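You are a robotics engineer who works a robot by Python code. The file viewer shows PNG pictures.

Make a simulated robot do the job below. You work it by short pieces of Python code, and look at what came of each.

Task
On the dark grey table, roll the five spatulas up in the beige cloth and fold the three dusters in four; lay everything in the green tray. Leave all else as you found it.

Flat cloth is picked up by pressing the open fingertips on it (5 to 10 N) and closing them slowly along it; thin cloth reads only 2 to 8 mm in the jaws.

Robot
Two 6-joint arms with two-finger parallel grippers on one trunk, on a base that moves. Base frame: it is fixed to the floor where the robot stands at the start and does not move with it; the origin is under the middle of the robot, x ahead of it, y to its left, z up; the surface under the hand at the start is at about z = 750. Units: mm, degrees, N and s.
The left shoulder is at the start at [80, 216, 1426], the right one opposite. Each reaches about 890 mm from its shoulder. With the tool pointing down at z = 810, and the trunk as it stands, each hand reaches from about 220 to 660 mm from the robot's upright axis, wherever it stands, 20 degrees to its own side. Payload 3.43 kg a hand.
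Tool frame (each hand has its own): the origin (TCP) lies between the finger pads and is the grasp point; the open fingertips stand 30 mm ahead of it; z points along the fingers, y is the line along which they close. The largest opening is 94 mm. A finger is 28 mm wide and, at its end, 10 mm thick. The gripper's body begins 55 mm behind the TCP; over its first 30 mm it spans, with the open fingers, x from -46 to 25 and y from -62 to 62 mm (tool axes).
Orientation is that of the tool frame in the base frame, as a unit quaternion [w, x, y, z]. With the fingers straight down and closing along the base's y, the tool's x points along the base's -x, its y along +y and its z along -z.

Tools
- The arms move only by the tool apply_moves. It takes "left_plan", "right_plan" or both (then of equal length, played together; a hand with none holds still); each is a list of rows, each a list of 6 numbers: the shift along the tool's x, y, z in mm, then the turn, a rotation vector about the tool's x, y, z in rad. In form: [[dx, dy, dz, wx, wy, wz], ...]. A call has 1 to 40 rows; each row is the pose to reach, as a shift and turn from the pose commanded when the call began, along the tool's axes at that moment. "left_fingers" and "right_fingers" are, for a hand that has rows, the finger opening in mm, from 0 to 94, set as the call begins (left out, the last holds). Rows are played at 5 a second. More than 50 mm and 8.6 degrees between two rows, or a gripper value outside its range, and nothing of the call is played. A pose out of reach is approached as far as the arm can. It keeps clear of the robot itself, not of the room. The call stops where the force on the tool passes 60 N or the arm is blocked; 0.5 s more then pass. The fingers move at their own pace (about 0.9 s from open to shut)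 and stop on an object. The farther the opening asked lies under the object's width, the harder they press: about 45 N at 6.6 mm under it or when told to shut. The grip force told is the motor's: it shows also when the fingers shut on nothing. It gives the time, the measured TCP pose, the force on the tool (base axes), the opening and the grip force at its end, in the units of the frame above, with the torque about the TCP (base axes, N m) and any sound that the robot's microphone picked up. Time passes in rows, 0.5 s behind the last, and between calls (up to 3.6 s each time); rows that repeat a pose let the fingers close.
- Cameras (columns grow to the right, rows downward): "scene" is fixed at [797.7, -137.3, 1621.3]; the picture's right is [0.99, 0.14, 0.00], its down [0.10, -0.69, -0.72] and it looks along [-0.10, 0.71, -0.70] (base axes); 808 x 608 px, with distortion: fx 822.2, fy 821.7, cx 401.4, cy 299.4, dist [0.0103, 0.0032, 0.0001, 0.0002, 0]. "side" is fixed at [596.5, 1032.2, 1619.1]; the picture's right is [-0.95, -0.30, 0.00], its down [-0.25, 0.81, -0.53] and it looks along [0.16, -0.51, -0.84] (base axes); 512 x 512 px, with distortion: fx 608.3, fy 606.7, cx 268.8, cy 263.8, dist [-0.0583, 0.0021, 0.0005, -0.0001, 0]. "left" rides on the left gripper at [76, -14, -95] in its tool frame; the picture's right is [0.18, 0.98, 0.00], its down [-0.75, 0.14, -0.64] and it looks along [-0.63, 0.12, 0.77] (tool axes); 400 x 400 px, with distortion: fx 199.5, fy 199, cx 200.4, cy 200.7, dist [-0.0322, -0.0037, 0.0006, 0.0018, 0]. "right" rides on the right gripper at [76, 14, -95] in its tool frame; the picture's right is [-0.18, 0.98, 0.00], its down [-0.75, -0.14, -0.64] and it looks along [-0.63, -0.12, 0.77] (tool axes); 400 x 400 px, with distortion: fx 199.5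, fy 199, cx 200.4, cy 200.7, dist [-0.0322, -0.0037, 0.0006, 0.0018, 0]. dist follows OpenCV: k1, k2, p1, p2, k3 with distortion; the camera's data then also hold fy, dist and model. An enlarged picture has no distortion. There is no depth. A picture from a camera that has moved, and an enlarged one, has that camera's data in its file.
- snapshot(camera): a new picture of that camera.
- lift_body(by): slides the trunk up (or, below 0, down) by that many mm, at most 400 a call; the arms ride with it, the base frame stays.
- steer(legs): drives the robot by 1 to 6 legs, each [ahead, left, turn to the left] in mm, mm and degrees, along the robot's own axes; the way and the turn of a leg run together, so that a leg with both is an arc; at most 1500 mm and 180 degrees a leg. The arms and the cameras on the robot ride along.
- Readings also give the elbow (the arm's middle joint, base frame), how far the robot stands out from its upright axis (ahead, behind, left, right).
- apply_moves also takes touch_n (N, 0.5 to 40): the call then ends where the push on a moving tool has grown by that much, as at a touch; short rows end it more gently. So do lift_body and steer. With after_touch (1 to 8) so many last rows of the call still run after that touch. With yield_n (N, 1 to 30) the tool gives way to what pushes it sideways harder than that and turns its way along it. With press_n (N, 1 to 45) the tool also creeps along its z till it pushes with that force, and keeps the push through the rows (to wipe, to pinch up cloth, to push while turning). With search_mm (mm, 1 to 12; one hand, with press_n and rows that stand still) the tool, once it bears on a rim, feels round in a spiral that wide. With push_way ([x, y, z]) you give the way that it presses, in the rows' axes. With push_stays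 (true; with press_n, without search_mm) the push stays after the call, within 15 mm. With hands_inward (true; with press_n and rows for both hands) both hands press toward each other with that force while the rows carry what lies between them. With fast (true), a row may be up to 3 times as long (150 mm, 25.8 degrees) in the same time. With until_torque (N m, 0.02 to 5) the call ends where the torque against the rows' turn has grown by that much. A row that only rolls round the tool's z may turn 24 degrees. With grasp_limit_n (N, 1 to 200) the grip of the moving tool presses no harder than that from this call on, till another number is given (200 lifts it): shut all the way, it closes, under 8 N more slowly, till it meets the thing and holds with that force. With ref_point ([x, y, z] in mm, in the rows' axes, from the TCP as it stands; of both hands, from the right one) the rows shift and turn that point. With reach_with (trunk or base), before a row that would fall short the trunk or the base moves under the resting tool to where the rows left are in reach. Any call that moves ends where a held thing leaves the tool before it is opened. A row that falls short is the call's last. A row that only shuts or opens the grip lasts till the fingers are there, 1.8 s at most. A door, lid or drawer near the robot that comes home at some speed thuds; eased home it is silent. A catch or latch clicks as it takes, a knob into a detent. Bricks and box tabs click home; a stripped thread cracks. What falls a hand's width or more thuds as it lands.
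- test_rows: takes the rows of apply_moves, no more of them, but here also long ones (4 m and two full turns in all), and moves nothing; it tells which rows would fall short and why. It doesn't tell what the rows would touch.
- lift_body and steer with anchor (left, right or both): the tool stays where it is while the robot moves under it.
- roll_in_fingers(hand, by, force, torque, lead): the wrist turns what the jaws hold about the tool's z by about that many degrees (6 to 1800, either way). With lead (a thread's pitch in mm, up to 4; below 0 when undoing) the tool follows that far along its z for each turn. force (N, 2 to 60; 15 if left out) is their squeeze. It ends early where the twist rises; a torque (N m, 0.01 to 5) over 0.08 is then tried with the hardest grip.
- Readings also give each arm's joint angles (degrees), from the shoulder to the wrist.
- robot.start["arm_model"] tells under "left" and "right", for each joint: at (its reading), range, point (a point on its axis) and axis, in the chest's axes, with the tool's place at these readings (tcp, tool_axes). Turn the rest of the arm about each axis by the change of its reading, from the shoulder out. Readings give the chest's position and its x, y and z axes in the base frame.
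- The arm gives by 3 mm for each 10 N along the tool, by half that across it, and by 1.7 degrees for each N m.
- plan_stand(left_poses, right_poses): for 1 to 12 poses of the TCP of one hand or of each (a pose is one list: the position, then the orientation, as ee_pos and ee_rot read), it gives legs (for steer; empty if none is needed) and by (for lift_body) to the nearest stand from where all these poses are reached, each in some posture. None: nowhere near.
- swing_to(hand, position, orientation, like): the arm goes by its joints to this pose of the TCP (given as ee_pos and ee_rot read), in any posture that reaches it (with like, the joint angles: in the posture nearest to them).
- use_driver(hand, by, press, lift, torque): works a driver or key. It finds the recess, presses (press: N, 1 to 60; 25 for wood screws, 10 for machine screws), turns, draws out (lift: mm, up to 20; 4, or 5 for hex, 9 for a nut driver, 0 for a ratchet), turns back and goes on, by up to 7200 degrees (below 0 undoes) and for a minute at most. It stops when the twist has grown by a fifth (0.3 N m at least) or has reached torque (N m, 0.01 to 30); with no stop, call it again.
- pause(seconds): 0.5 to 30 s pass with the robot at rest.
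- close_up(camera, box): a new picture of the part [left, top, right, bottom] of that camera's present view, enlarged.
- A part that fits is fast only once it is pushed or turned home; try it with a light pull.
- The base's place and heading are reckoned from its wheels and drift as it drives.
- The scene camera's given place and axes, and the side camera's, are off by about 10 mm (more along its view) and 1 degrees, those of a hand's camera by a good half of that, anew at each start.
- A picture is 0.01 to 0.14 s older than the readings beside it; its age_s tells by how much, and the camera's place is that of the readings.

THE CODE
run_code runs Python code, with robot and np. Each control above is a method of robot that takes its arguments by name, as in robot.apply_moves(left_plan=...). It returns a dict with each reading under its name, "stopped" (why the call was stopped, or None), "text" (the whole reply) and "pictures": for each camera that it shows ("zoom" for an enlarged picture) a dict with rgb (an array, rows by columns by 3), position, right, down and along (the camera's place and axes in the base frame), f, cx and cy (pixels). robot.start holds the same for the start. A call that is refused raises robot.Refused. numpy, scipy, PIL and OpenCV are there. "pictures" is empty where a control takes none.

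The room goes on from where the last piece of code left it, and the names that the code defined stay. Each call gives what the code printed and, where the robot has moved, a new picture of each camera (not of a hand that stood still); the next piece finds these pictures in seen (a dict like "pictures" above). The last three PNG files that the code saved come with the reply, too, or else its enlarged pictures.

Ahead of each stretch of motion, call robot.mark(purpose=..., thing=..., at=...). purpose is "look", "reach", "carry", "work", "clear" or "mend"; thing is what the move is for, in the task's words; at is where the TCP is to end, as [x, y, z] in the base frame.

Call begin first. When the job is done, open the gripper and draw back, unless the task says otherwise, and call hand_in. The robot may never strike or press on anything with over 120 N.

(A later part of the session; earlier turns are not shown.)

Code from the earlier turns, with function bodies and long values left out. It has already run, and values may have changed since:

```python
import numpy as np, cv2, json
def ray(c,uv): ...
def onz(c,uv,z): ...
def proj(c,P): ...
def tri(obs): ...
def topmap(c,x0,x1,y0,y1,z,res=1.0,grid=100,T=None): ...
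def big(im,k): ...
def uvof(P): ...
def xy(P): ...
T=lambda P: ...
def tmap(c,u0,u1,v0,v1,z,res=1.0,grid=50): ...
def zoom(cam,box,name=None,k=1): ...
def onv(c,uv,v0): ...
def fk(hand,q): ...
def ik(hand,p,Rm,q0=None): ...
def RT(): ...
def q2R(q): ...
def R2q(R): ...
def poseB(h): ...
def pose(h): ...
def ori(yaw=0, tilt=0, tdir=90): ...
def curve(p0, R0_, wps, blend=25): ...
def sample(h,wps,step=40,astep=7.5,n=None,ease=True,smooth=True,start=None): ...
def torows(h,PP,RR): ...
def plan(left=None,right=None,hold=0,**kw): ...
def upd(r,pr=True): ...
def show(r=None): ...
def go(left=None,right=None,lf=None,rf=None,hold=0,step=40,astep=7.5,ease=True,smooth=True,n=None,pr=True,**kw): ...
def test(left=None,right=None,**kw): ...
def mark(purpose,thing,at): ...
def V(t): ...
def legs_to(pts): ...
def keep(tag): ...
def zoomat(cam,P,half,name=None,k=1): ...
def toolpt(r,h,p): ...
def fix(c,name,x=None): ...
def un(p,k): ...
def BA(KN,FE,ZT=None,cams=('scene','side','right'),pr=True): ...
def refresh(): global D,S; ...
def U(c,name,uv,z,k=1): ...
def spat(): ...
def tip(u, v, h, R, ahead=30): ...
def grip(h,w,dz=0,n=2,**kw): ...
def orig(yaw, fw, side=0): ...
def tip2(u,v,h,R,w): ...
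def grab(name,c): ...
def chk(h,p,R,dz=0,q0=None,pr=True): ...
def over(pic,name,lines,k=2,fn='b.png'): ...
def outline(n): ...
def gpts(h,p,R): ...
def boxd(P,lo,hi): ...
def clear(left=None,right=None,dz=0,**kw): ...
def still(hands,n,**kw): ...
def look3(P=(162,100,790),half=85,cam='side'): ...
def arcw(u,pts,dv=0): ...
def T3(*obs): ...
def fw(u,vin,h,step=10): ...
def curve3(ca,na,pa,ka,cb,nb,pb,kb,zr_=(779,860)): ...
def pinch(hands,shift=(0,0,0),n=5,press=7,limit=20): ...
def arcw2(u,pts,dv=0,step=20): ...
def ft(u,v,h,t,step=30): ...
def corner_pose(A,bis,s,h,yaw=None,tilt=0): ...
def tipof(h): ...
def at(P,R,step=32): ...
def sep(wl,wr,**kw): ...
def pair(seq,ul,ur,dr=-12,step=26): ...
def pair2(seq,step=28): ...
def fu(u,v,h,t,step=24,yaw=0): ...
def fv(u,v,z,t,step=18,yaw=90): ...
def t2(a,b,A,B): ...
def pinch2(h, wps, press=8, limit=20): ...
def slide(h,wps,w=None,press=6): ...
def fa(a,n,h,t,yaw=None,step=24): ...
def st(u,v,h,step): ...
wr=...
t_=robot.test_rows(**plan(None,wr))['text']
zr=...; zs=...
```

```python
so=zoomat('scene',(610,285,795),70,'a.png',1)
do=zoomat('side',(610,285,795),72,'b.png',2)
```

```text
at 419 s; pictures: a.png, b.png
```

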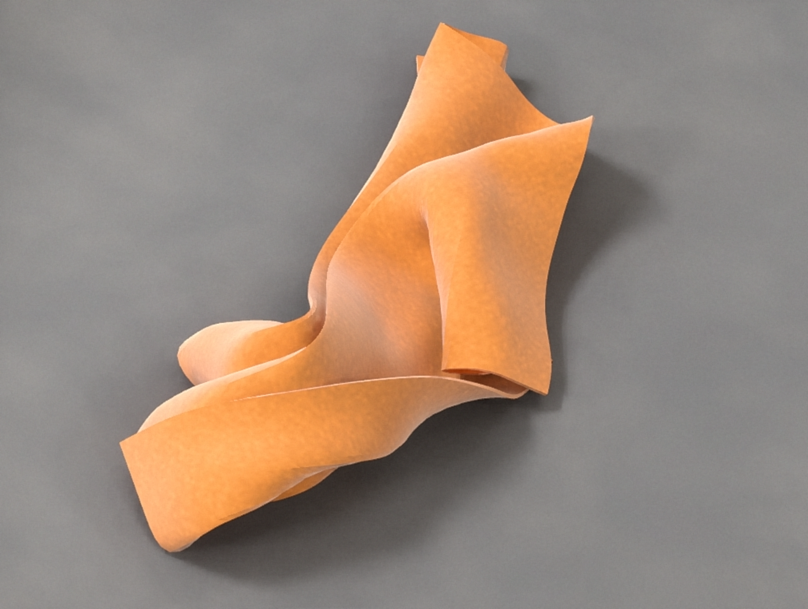

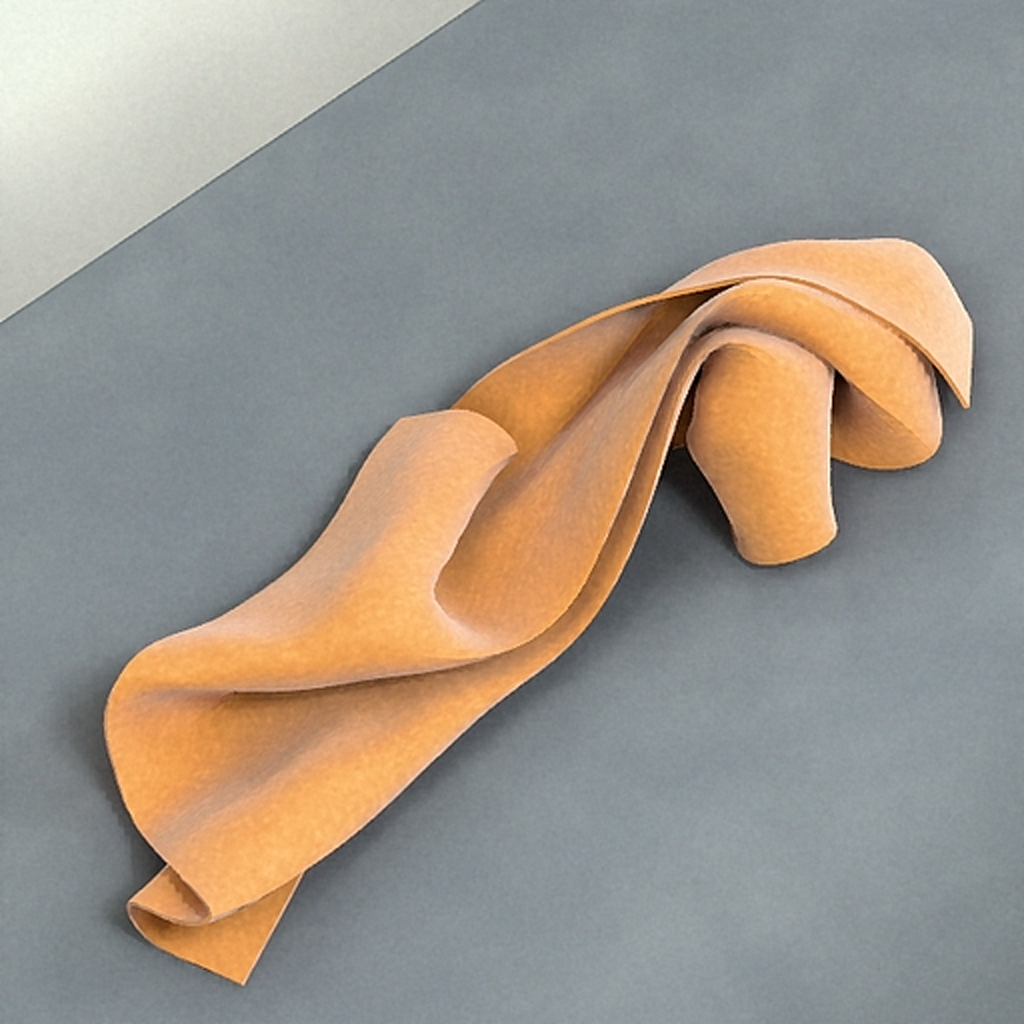

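```python
so=zoomat('scene',(583,200,797),26,'a.png',1)
do=zoomat('side',(583,205,797),30,'b.png',2)
```

```text
at 419 s; pictures: a.png, b.png
```

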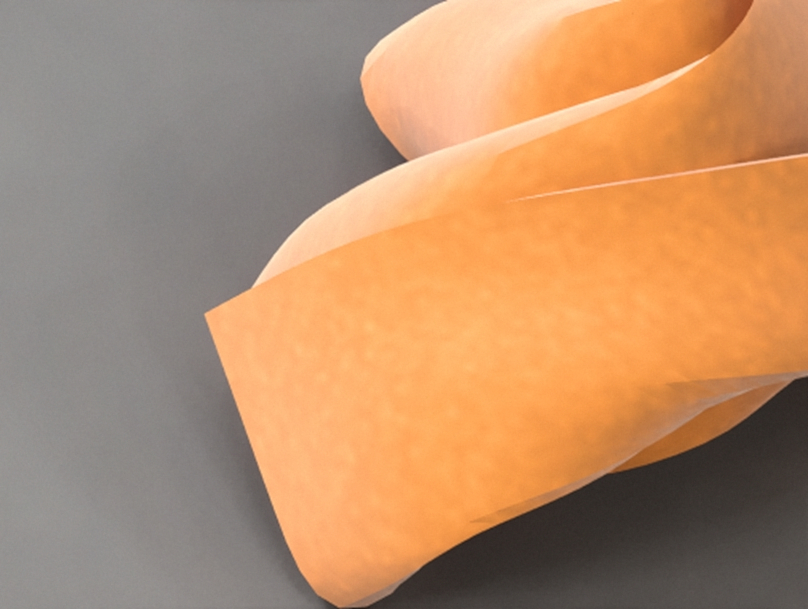

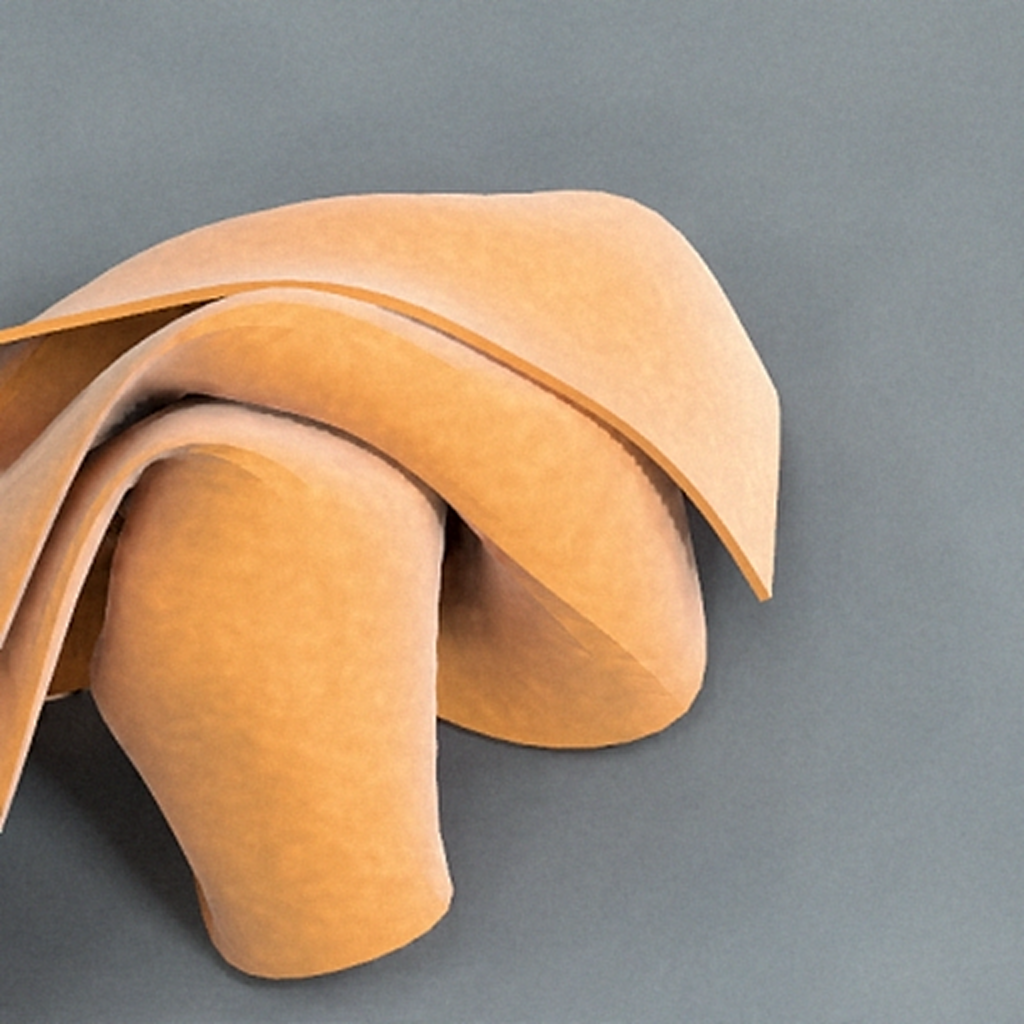

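```python
so=zoomat('scene',(620,240,805),32,'a.png',1)
do=zoomat('side',(620,240,805),32,'b.png',2)
```

```text
at 419 s; pictures: a.png, b.png
```

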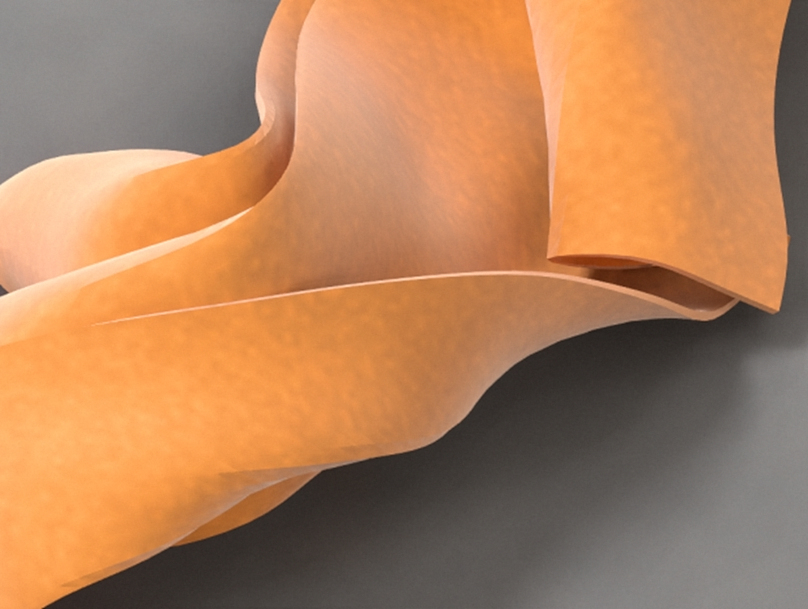

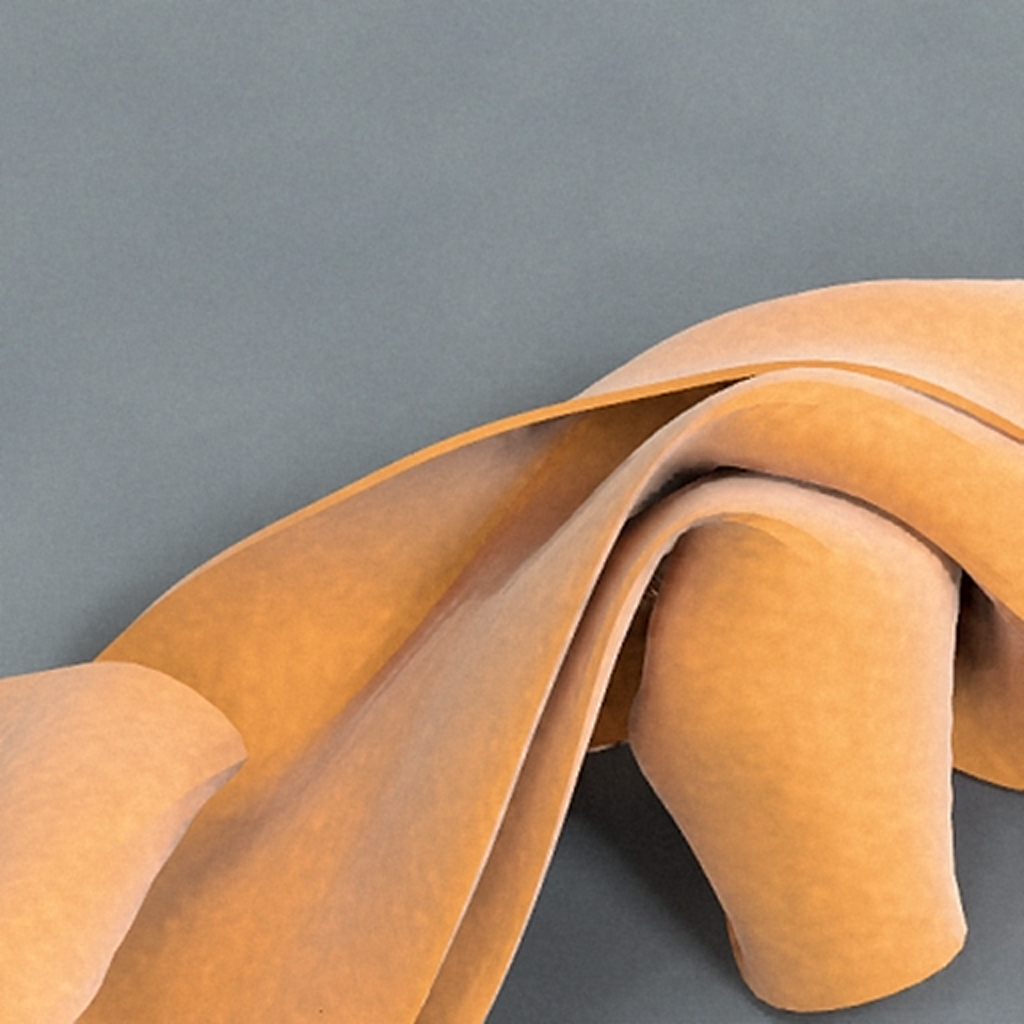

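```python
print('edge');curve3(so,'scene',[(100,323),(200,307),(300,290),(400,278),(500,272),(570,277),(640,297),(700,318)],1,do,'side',[(950,400),(880,372),(800,364),(700,380),(600,400),(520,418),(430,455),(330,500),(230,550),(150,605),(100,655)],2,zr_=(779,840))
print('ridge');curve3(so,'scene',[(120,255),(200,230),(250,210),(285,175),(296,120),(297,60)],1,do,'side',[(900,385),(800,372),(730,395),(670,445),(630,510),(590,600),(550,680),(510,800),(470,900)],2,zr_=(779,840))
print('tube',T3((so,'scene',(550,260),1),(do,'side',(246,757),2)))
print('bulge',[U(so,'scene',(430,445),z_).round() for z_ in (790,800,810)])
for lean,td,dz in [(0,55,-250),(15,55,-150),(22,55,-100),(25,55,-60),(30,55,-40),(30,55,0)]:
    w_=at((628,245,795),ori(-35,lean,td));print(lean,dz,end=' ');chk('right',w_[0],w_[1],dz=dz,q0=[50,30,0,40,0,-60,0])
```

```text
edge
(100, 323) [591.2 203.5 819. ] 9.0
(200, 307) [601.3 210.6 822.5] 0.5
(300, 290) [610.4 221.4 821.7] 0.5
(400, 278) [619.6 233.  819.2] 0.7
(500, 272) [628.7 246.4 813.5] 0.4
(570, 277) [635.5 256.  807.8] 0.5
(640, 297) [643.  265.4 799.5] 0.4
(700, 318) [649.3 275.9 789. ] 0.4
ridge
(120, 255) [590.1 208.5 827.2] 11.9
(200, 230) [597.4 215.8 830.2] 0.4
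(250, 210) [601.1 222.8 830. ] 0.3
(285, 175) [601.5 233.4 827. ] 0.2
(296, 120) [596.6 250.3 818.2] 0.3
(297, 60) [588.9 271.8 804.8] 1.6
tube (array([628.7, 273. , 789.2]), [0.1, 0.1])
bulge [array([[629., 234., 790.]]), array([[631., 226., 800.]]), array([[633., 218., 810.]])]
0 -250 right err 0.0 q [  44.   55.    0.   47.   -0. -102.  -10.] elbow [404.  19. 998.] wrist [ 628.  245. 1030.]
15 -150 right err 0.0 q [ 45.  39.   0.  58.   3. -83. -11.] elbow [ 364.  -28. 1017.] wrist [ 593.  195. 1022.]
22 -100 right err 0.0 q [ 46.  34.   0.  57.   4. -69. -12.] elbow [ 348.  -47. 1044.] wrist [ 578.  173. 1013.]
25 -60 right err 0.0 q [ 46.  33.   0.  51.   6. -59. -13.] elbow [ 345.  -51. 1081.] wrist [ 571.  164. 1008.]
30 -40 right err 0.0 q [ 46.  30.   0.  49.   8. -51. -15.] elbow [ 337.  -61. 1091.] wrist [561. 149. 998.]
30 0 right err 0.0 q [ 46.  35.   0.  33.   9. -39. -18.] elbow [ 356.  -43. 1152.] wrist [561. 149. 998.]
at 419 s; pictures: none, as the robot has not moved
```

```python
azo=54;dvo=np.array([np.cos(np.radians(azo)),np.sin(np.radians(azo)),0]);nvo=np.array([-dvo[1],dvo[0],0])
Ro=ori(azo-90,29,azo)
E=np.array([631.5,250.2,0]);Go=E-nvo*6+[0,0,795]
F=tipof('right');R_=pose('right')[1];yv=R_[:,1]*np.sign(R_[2,1])
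wr=[at(F+yv*11,R_,3.5),at(F+yv*15-R_[:,2]*30,R_,16),at((285,385,900),ori(-86,40,86),32),at((420,305,925),ori(-62,32,68),42),at(Go-Ro[:,2]*85+[-10,0,10],Ro,42),at(Go-Ro[:,2]*55,Ro,26)]
c_=clear(None,wr)
t_=robot.test_rows(**plan(None,wr+[at(Go,Ro)]))['text'];print(t_[:400])
print(np.round(np.array(plan(None,wr)['right_plan'])[:8,:3],1))
```

```text
{'right ik': 0, 'right j6': -73, 'right j7': 74, 'right table': 36, 'arms': 145}
every row is in reach
[[ -0.    2.3   2. ]
 [ -0.    5.9   3.3]
 [ -0.    8.8   2.1]
 [  0.   11.5  -0.8]
 [  0.   13.1 -14.1]
 [ -0.1  15.9 -33.9]
 [ -4.1  26.6 -63.6]
 [-12.   35.8 -94.4]]
at 419 s; pictures: scene, side
```

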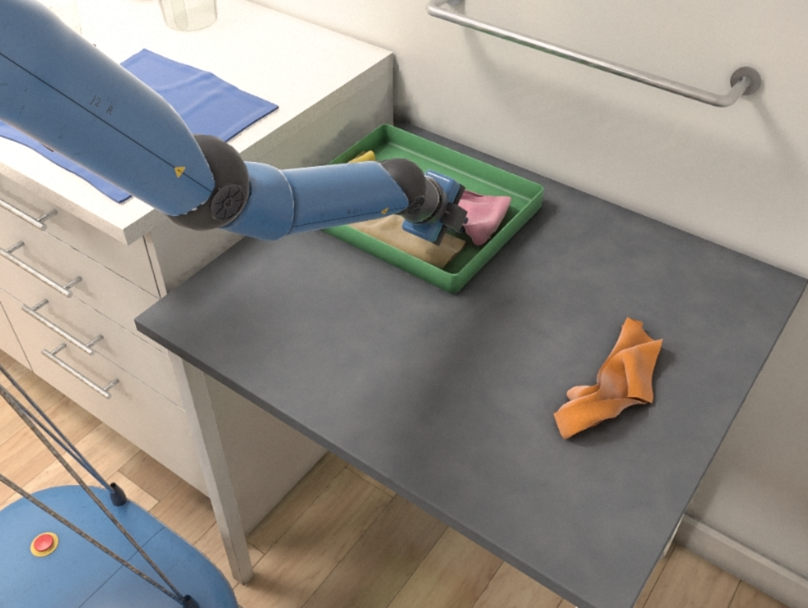

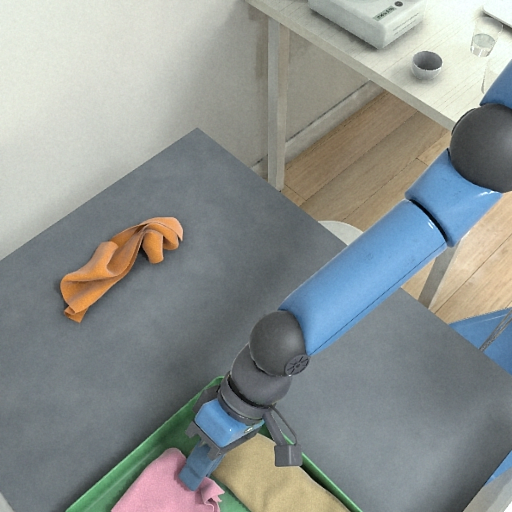

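```python
wr=[at(F+yv*11,R_,3.5),at(F+yv*15-R_[:,2]*30,R_,16),at((290,380,900),ori(-84,40,84),32),at((400,315,925),ori(-66,33,70),42)]
mark('clear','pink duster',wr[-1][0])
r=go(None,wr,rf=26,grasp_limit_n=200)
zs=zoomat('scene',(200,460,795),85,'a.png',1)
zd=zoom('side',[90,392,250,512],'b.png',2)
```

```text
t 421.5 stopped None chest z 1424.9
  left [ -35.1   67.5 1029.5] z [0.35, 0.45, -0.82] y [0.36, -0.87, -0.32] F [1.2 3.  1. ] w 38.0 g 0.2 q [-38.4, -15.7, 0.0, 136.8, -0.6, -86.3, 146.6] elb [-290.4 -250.7 1066. ]
  right [394.4 301.  950.1] z [0.19, 0.51, -0.84] y [-0.45, 0.81, 0.39] F [-1.4  2.1  0.5] w 26.1 g 0.0 q [22.9, 13.9, 0.0, 90.0, 2.1, -70.9, 42.3] elb [ 229.6  -95.1 1082. ]
at 421 s; pictures: scene, right, side, a.png, b.png
```

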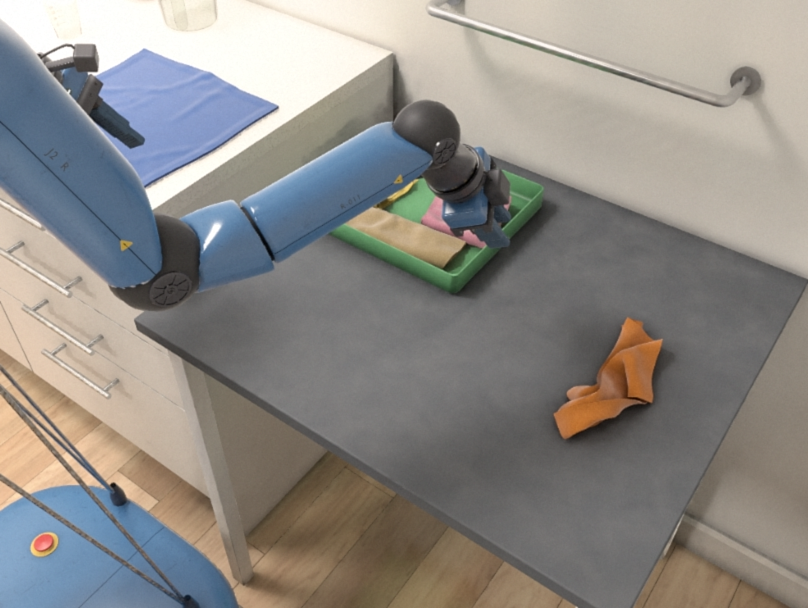

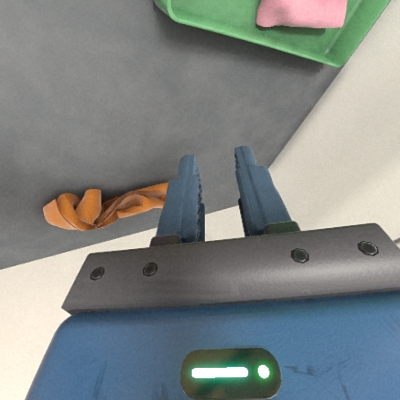

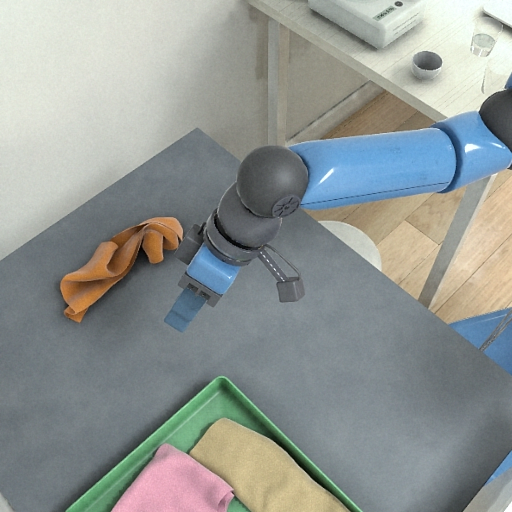

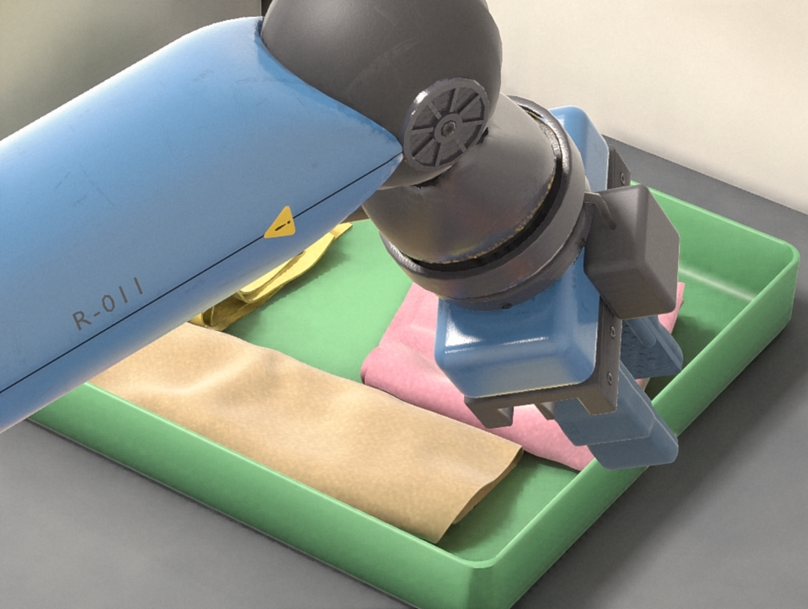

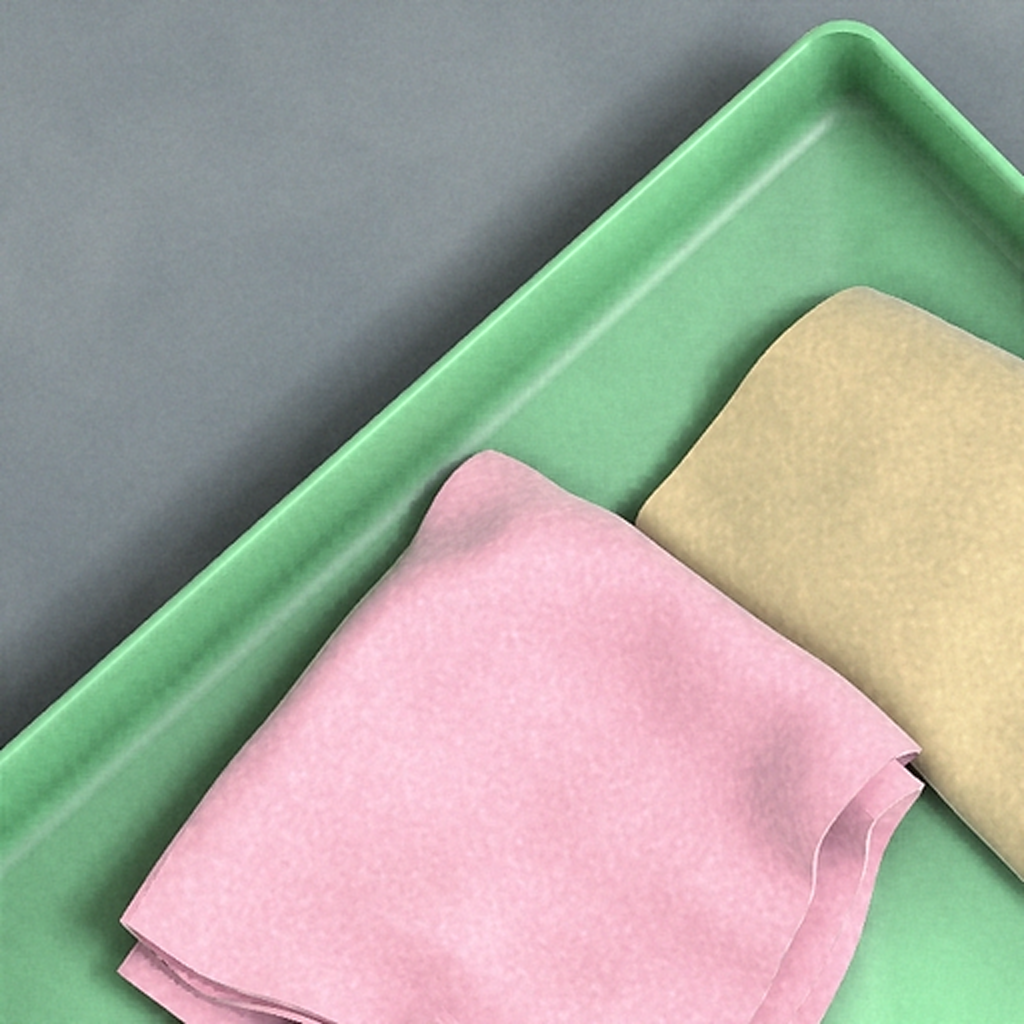

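```python
wr=[at(Go-Ro[:,2]*90+[-14,4,8],Ro,42),at(Go-Ro[:,2]*50,Ro,26)]
mark('reach','orange duster',at(Go,Ro)[0])
r=go(None,wr,rf=20)
print(tipof('right'),Go-Ro[:,2]*50)
zr=zoom('right',[140,80,300,240],'c.png',2)
zs=zoomat('scene',(200,470,795),85,'a.png',1)
do=zoomat('side',(620,240,815),40,'b.png',2)
```

```text
t 423.9 stopped None chest z 1424.9
  left [ -34.9   67.5 1029.5] z [0.35, 0.45, -0.82] y [0.36, -0.87, -0.32] F [1.2 3.  1.1] w 38.0 g 0.0 q [-38.4, -15.7, 0.0, 136.8, -0.6, -86.3, 146.6] elb [-290.4 -250.7 1066. ]
  right [614.1 214.5 865.5] z [0.28, 0.39, -0.88] y [-0.81, 0.59, -0.0] F [-0.9  2.6  1.4] w 20.1 g 0.0 q [47.0, 26.9, 0.0, 56.6, 6.7, -55.4, -14.0] elb [ 325.8  -74.8 1119. ]
[622.6 226.1 839.2] [622.1 227.1 838.7]
at 424 s; pictures: scene, right, side, c.png, a.png, b.png
```

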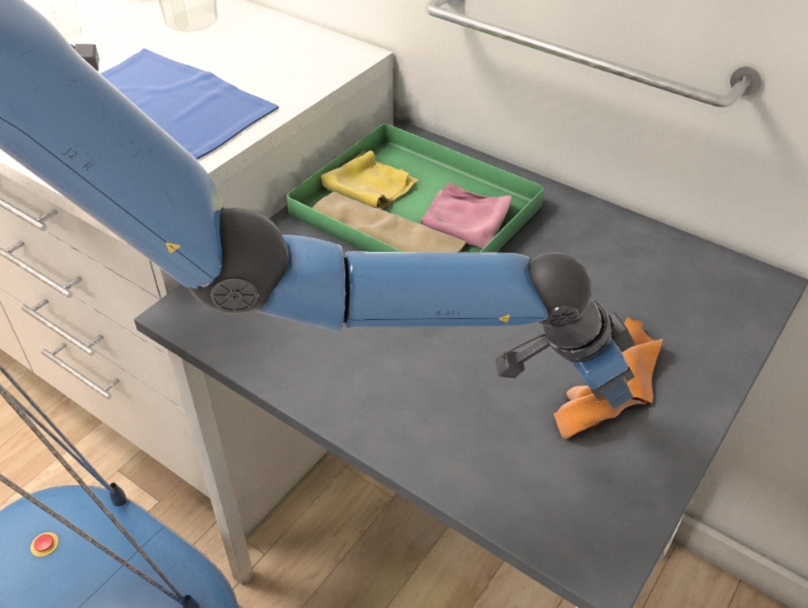

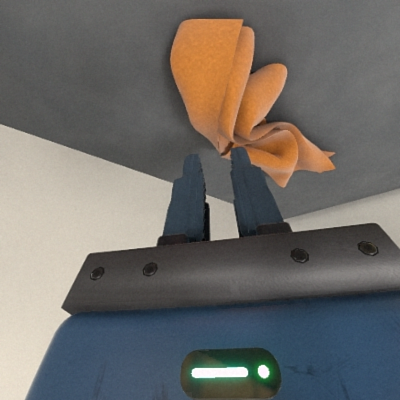

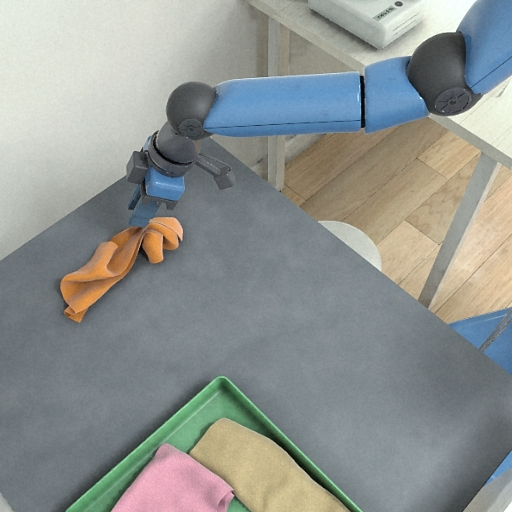

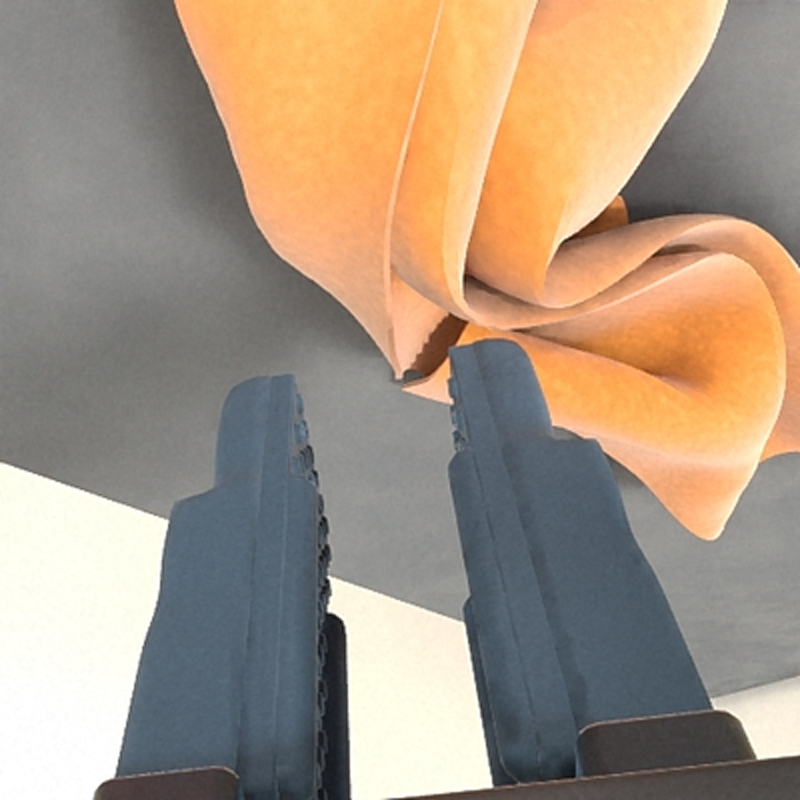

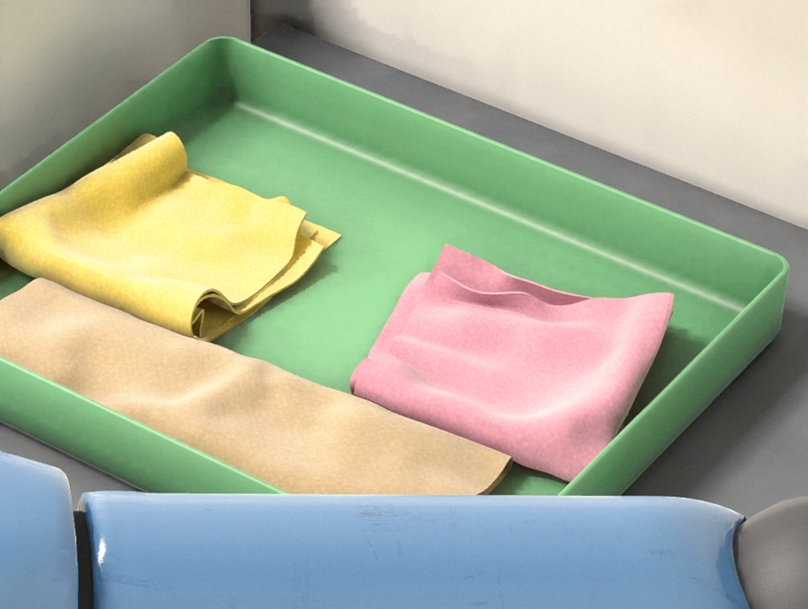

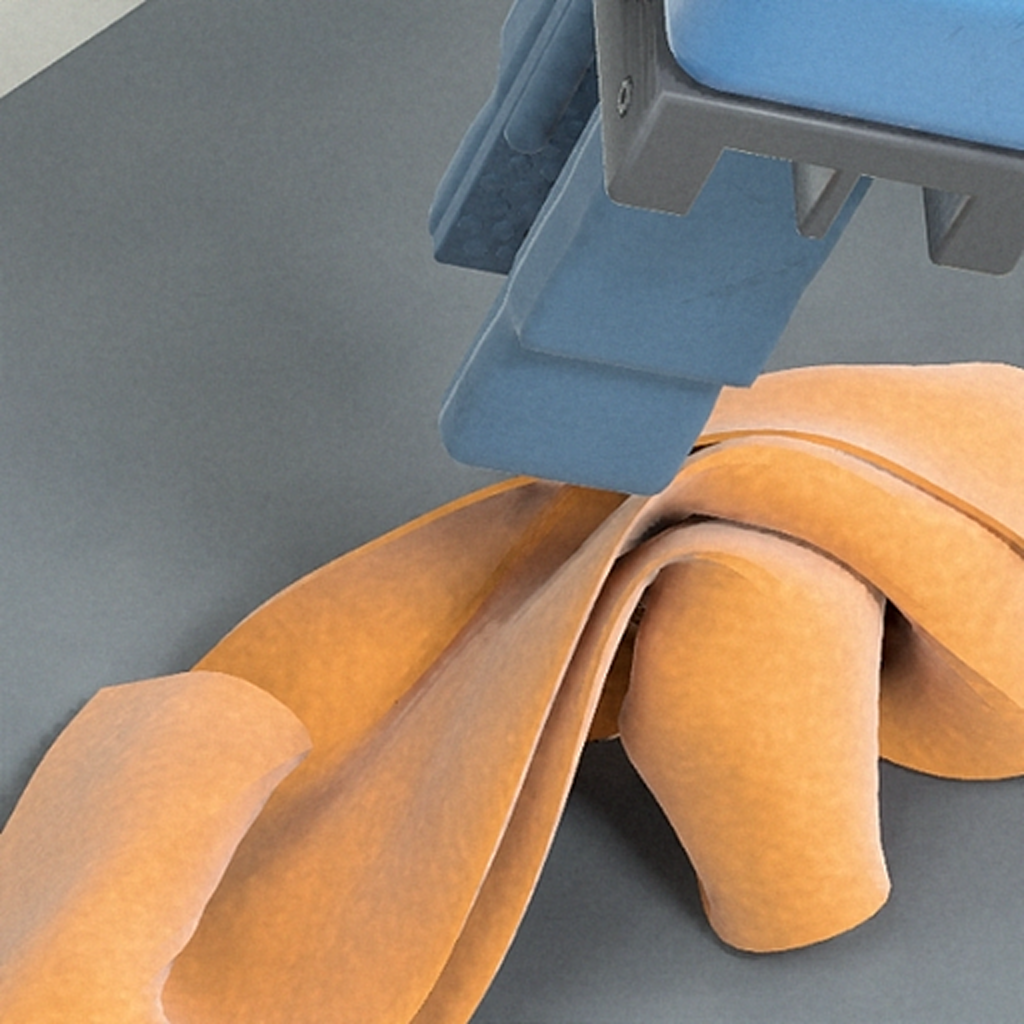

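```python
F=tipof('right');R_=pose('right')[1]
c_=fix(zr,'right')
for P_ in [(610.4,221.4,821.7),(619.6,233,819.2),(628.7,246.4,813.5),(635.5,256,807.8),(643,265.4,799.5),(601.5,233.4,827)]:
    print(P_,((proj(c_,xy(P_))[0]+.5)*2).round(),(R_.T@(np.array(P_)-F)).round(1))
for s_ in (-10,10): print(((proj(c_,xy(F+R_@[14,s_,0]))[0]+.5)*2).round())
```

```text
(610.4, 221.4, 821.7) [419. 301.] [18.   7.1 10.1]
(619.6, 233, 819.2) [419. 350.] [ 6.3  6.5 19.3]
(628.7, 246.4, 813.5) [424. 378.] [-5.2  7.  32.1]
(635.5, 256, 807.8) [424. 388.] [-12.8   7.2  42.8]
(643, 265.4, 799.5) [420. 387.] [-19.3   6.6  55.8]
(601.5, 233.4, 827) [527. 335.] [11.6 21.4  7.5]
[303. 379.]
[449. 356.]
at 424 s; pictures: none, as the robot has not moved
```

```python
yv=R_[:,1];G2=Go-yv*2.5
r=go(None,[at(G2-Ro[:,2]*32,Ro,14),at(G2,Ro,12)])
zr0=zoom('right',[140,80,300,240],'a.png',2)
r=go(None,[at(G2+yv*4,Ro,2)],rf=0,grasp_limit_n=200,ease=False,hold=1)
print(tipof('right'))
zr=zoom('right',[140,80,300,240],'c.png',2)
do=zoomat('side',(620,240,815),40,'b.png',2)
```

```text
t 425.5 stopped None chest z 1424.9
  left [ -34.9   67.3 1029.5] z [0.35, 0.45, -0.82] y [0.36, -0.87, -0.32] F [1.2 3.  1. ] w 38.0 g 0.1 q [-38.4, -15.7, 0.0, 136.8, -0.6, -86.3, 146.6] elb [-290.4 -250.7 1066. ]
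  right [629.2 233.7 821.7] z [0.29, 0.39, -0.87] y [-0.81, 0.59, -0.0] F [-1.1  2.1 -0.5] w 20.1 g 0.1 q [46.5, 39.4, 0.0, 25.7, 8.7, -36.6, -16.9] elb [ 369.6  -32.1 1168. ]
t 426.4 stopped None chest z 1424.9
  left [ -34.8   67.4 1029.5] z [0.35, 0.45, -0.82] y [0.36, -0.87, -0.32] F [1.3 3.  1. ] w 38.0 g 0.1 q [-38.4, -15.7, 0.0, 136.8, -0.6, -86.3, 146.6] elb [-290.4 -250.7 1066. ]
  right [627.1 235.6 820.7] z [0.28, 0.39, -0.87] y [-0.81, 0.59, 0.0] F [-1.3  1.  -0.6] w 2.0 g 8.1 q [46.3, 39.9, 0.0, 24.5, 9.4, -36.3, -17.1] elb [ 371.7  -29.8 1171. ]
[635.5 247.5 794.5]
at 426 s; pictures: scene, right, side, a.png, c.png, b.png
```

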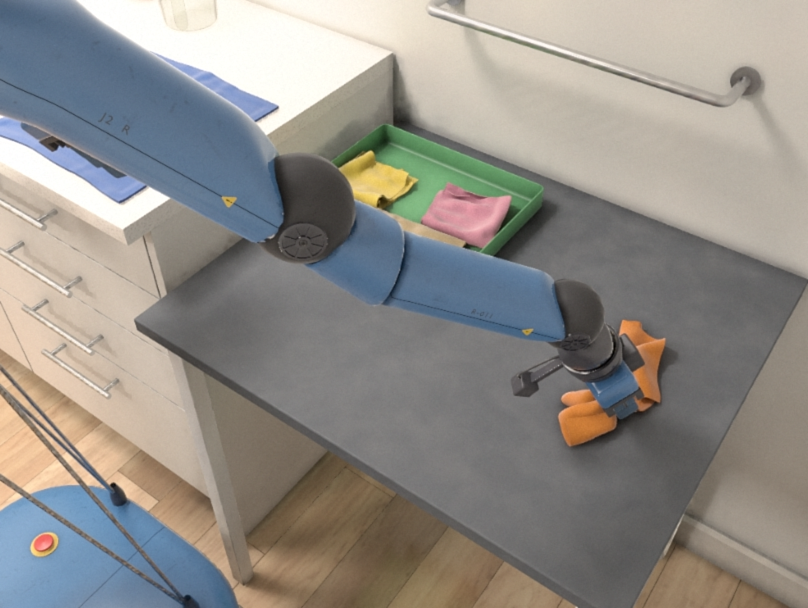

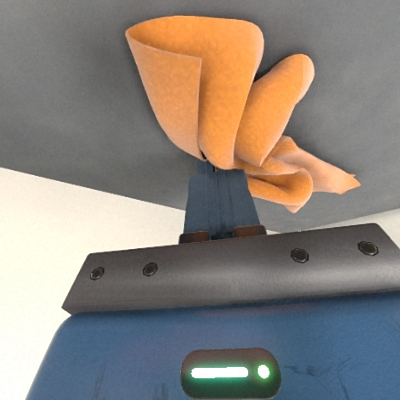

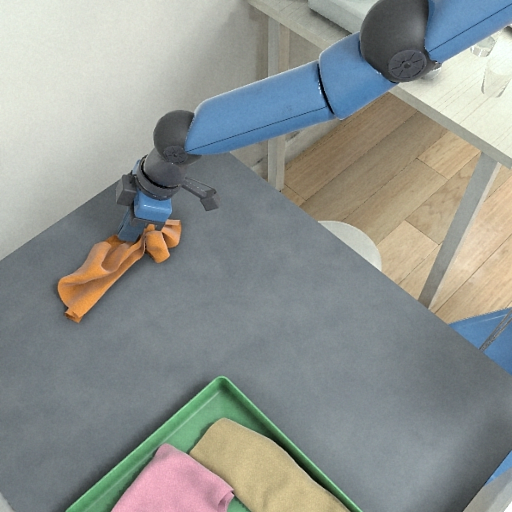

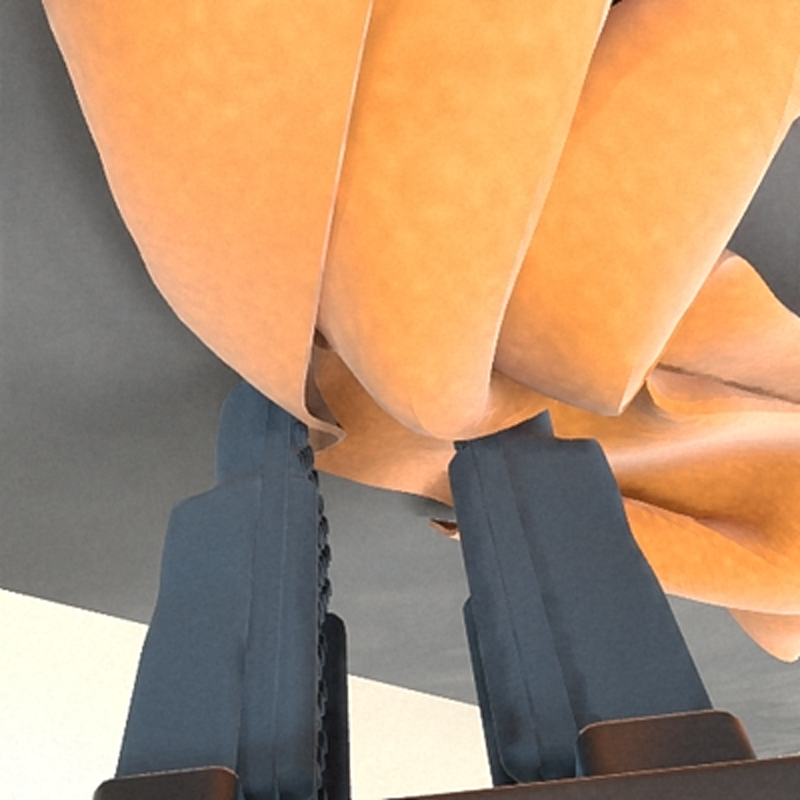

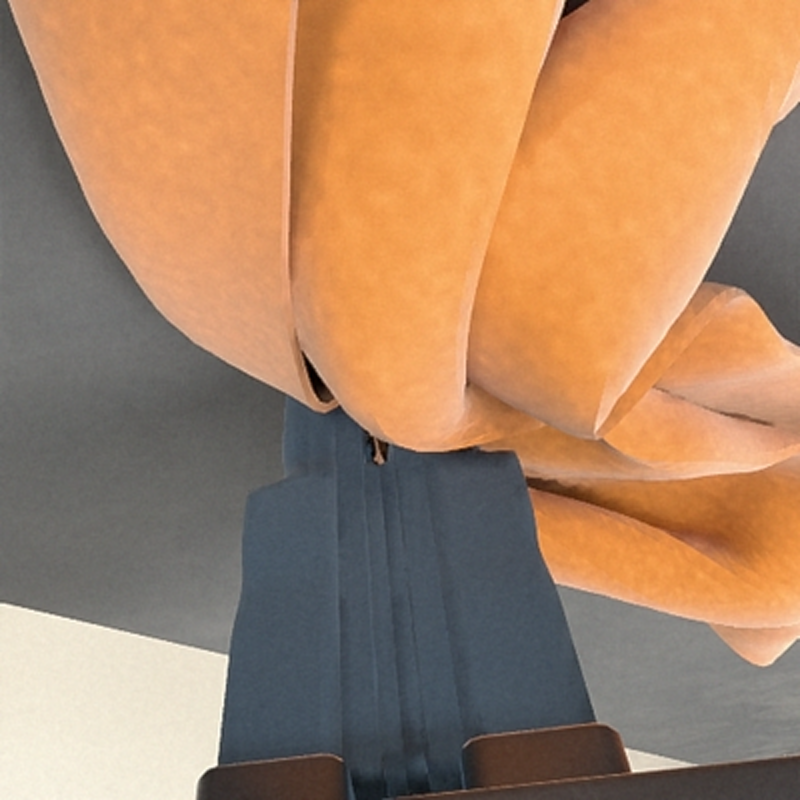

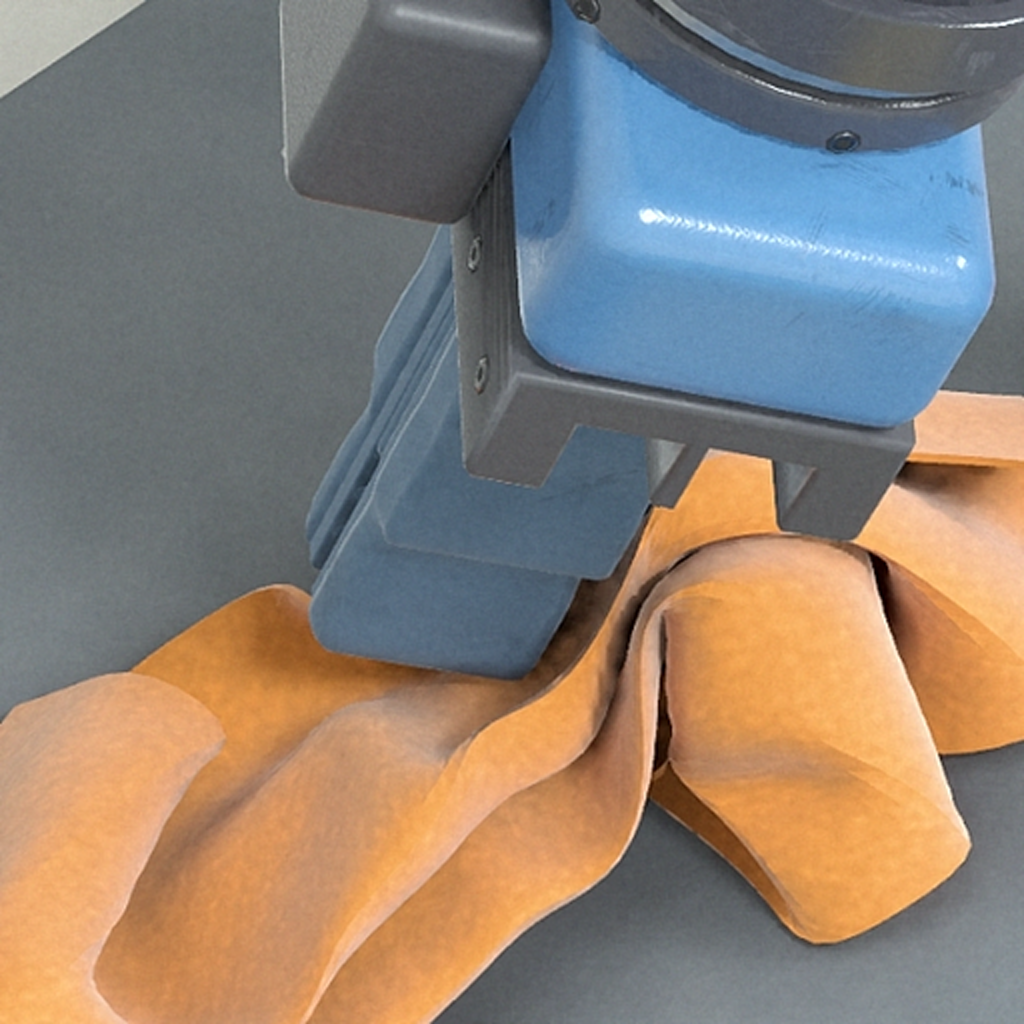

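```python
F=tipof('right')
mark('carry','orange duster',(277,171,1133))
r=go(None,[at(F+[-12,-12,35],Ro,18),at(F+[-45,-25,100],ori(-28,30,54),30)])
zr=zoom('right',[100,20,340,260],'c.png',2)
do=zoomat('side',(600,250,840),80,'b.png',2)
so=zoomat('scene',(600,240,840),80,'a.png',1)
```

```text
t 428.0 stopped None chest z 1424.9
  left [ -34.8   67.4 1029.5] z [0.35, 0.45, -0.82] y [0.36, -0.87, -0.32] F [1.3 2.9 1.1] w 38.0 g 0.2 q [-38.4, -15.7, 0.0, 136.8, -0.6, -86.3, 146.6] elb [-290.4 -250.7 1066. ]
  right [580.7 209.9 920.6] z [0.3, 0.4, -0.86] y [-0.87, 0.48, -0.07] F [-2.2  2.7 -0.6] w 2.0 g 7.9 q [44.7, 19.7, 0.0, 77.3, 4.9, -67.2, -18.1] elb [ 291.4  -97.3 1096. ]
at 429 s; pictures: scene, right, side, c.png, b.png, a.png
```

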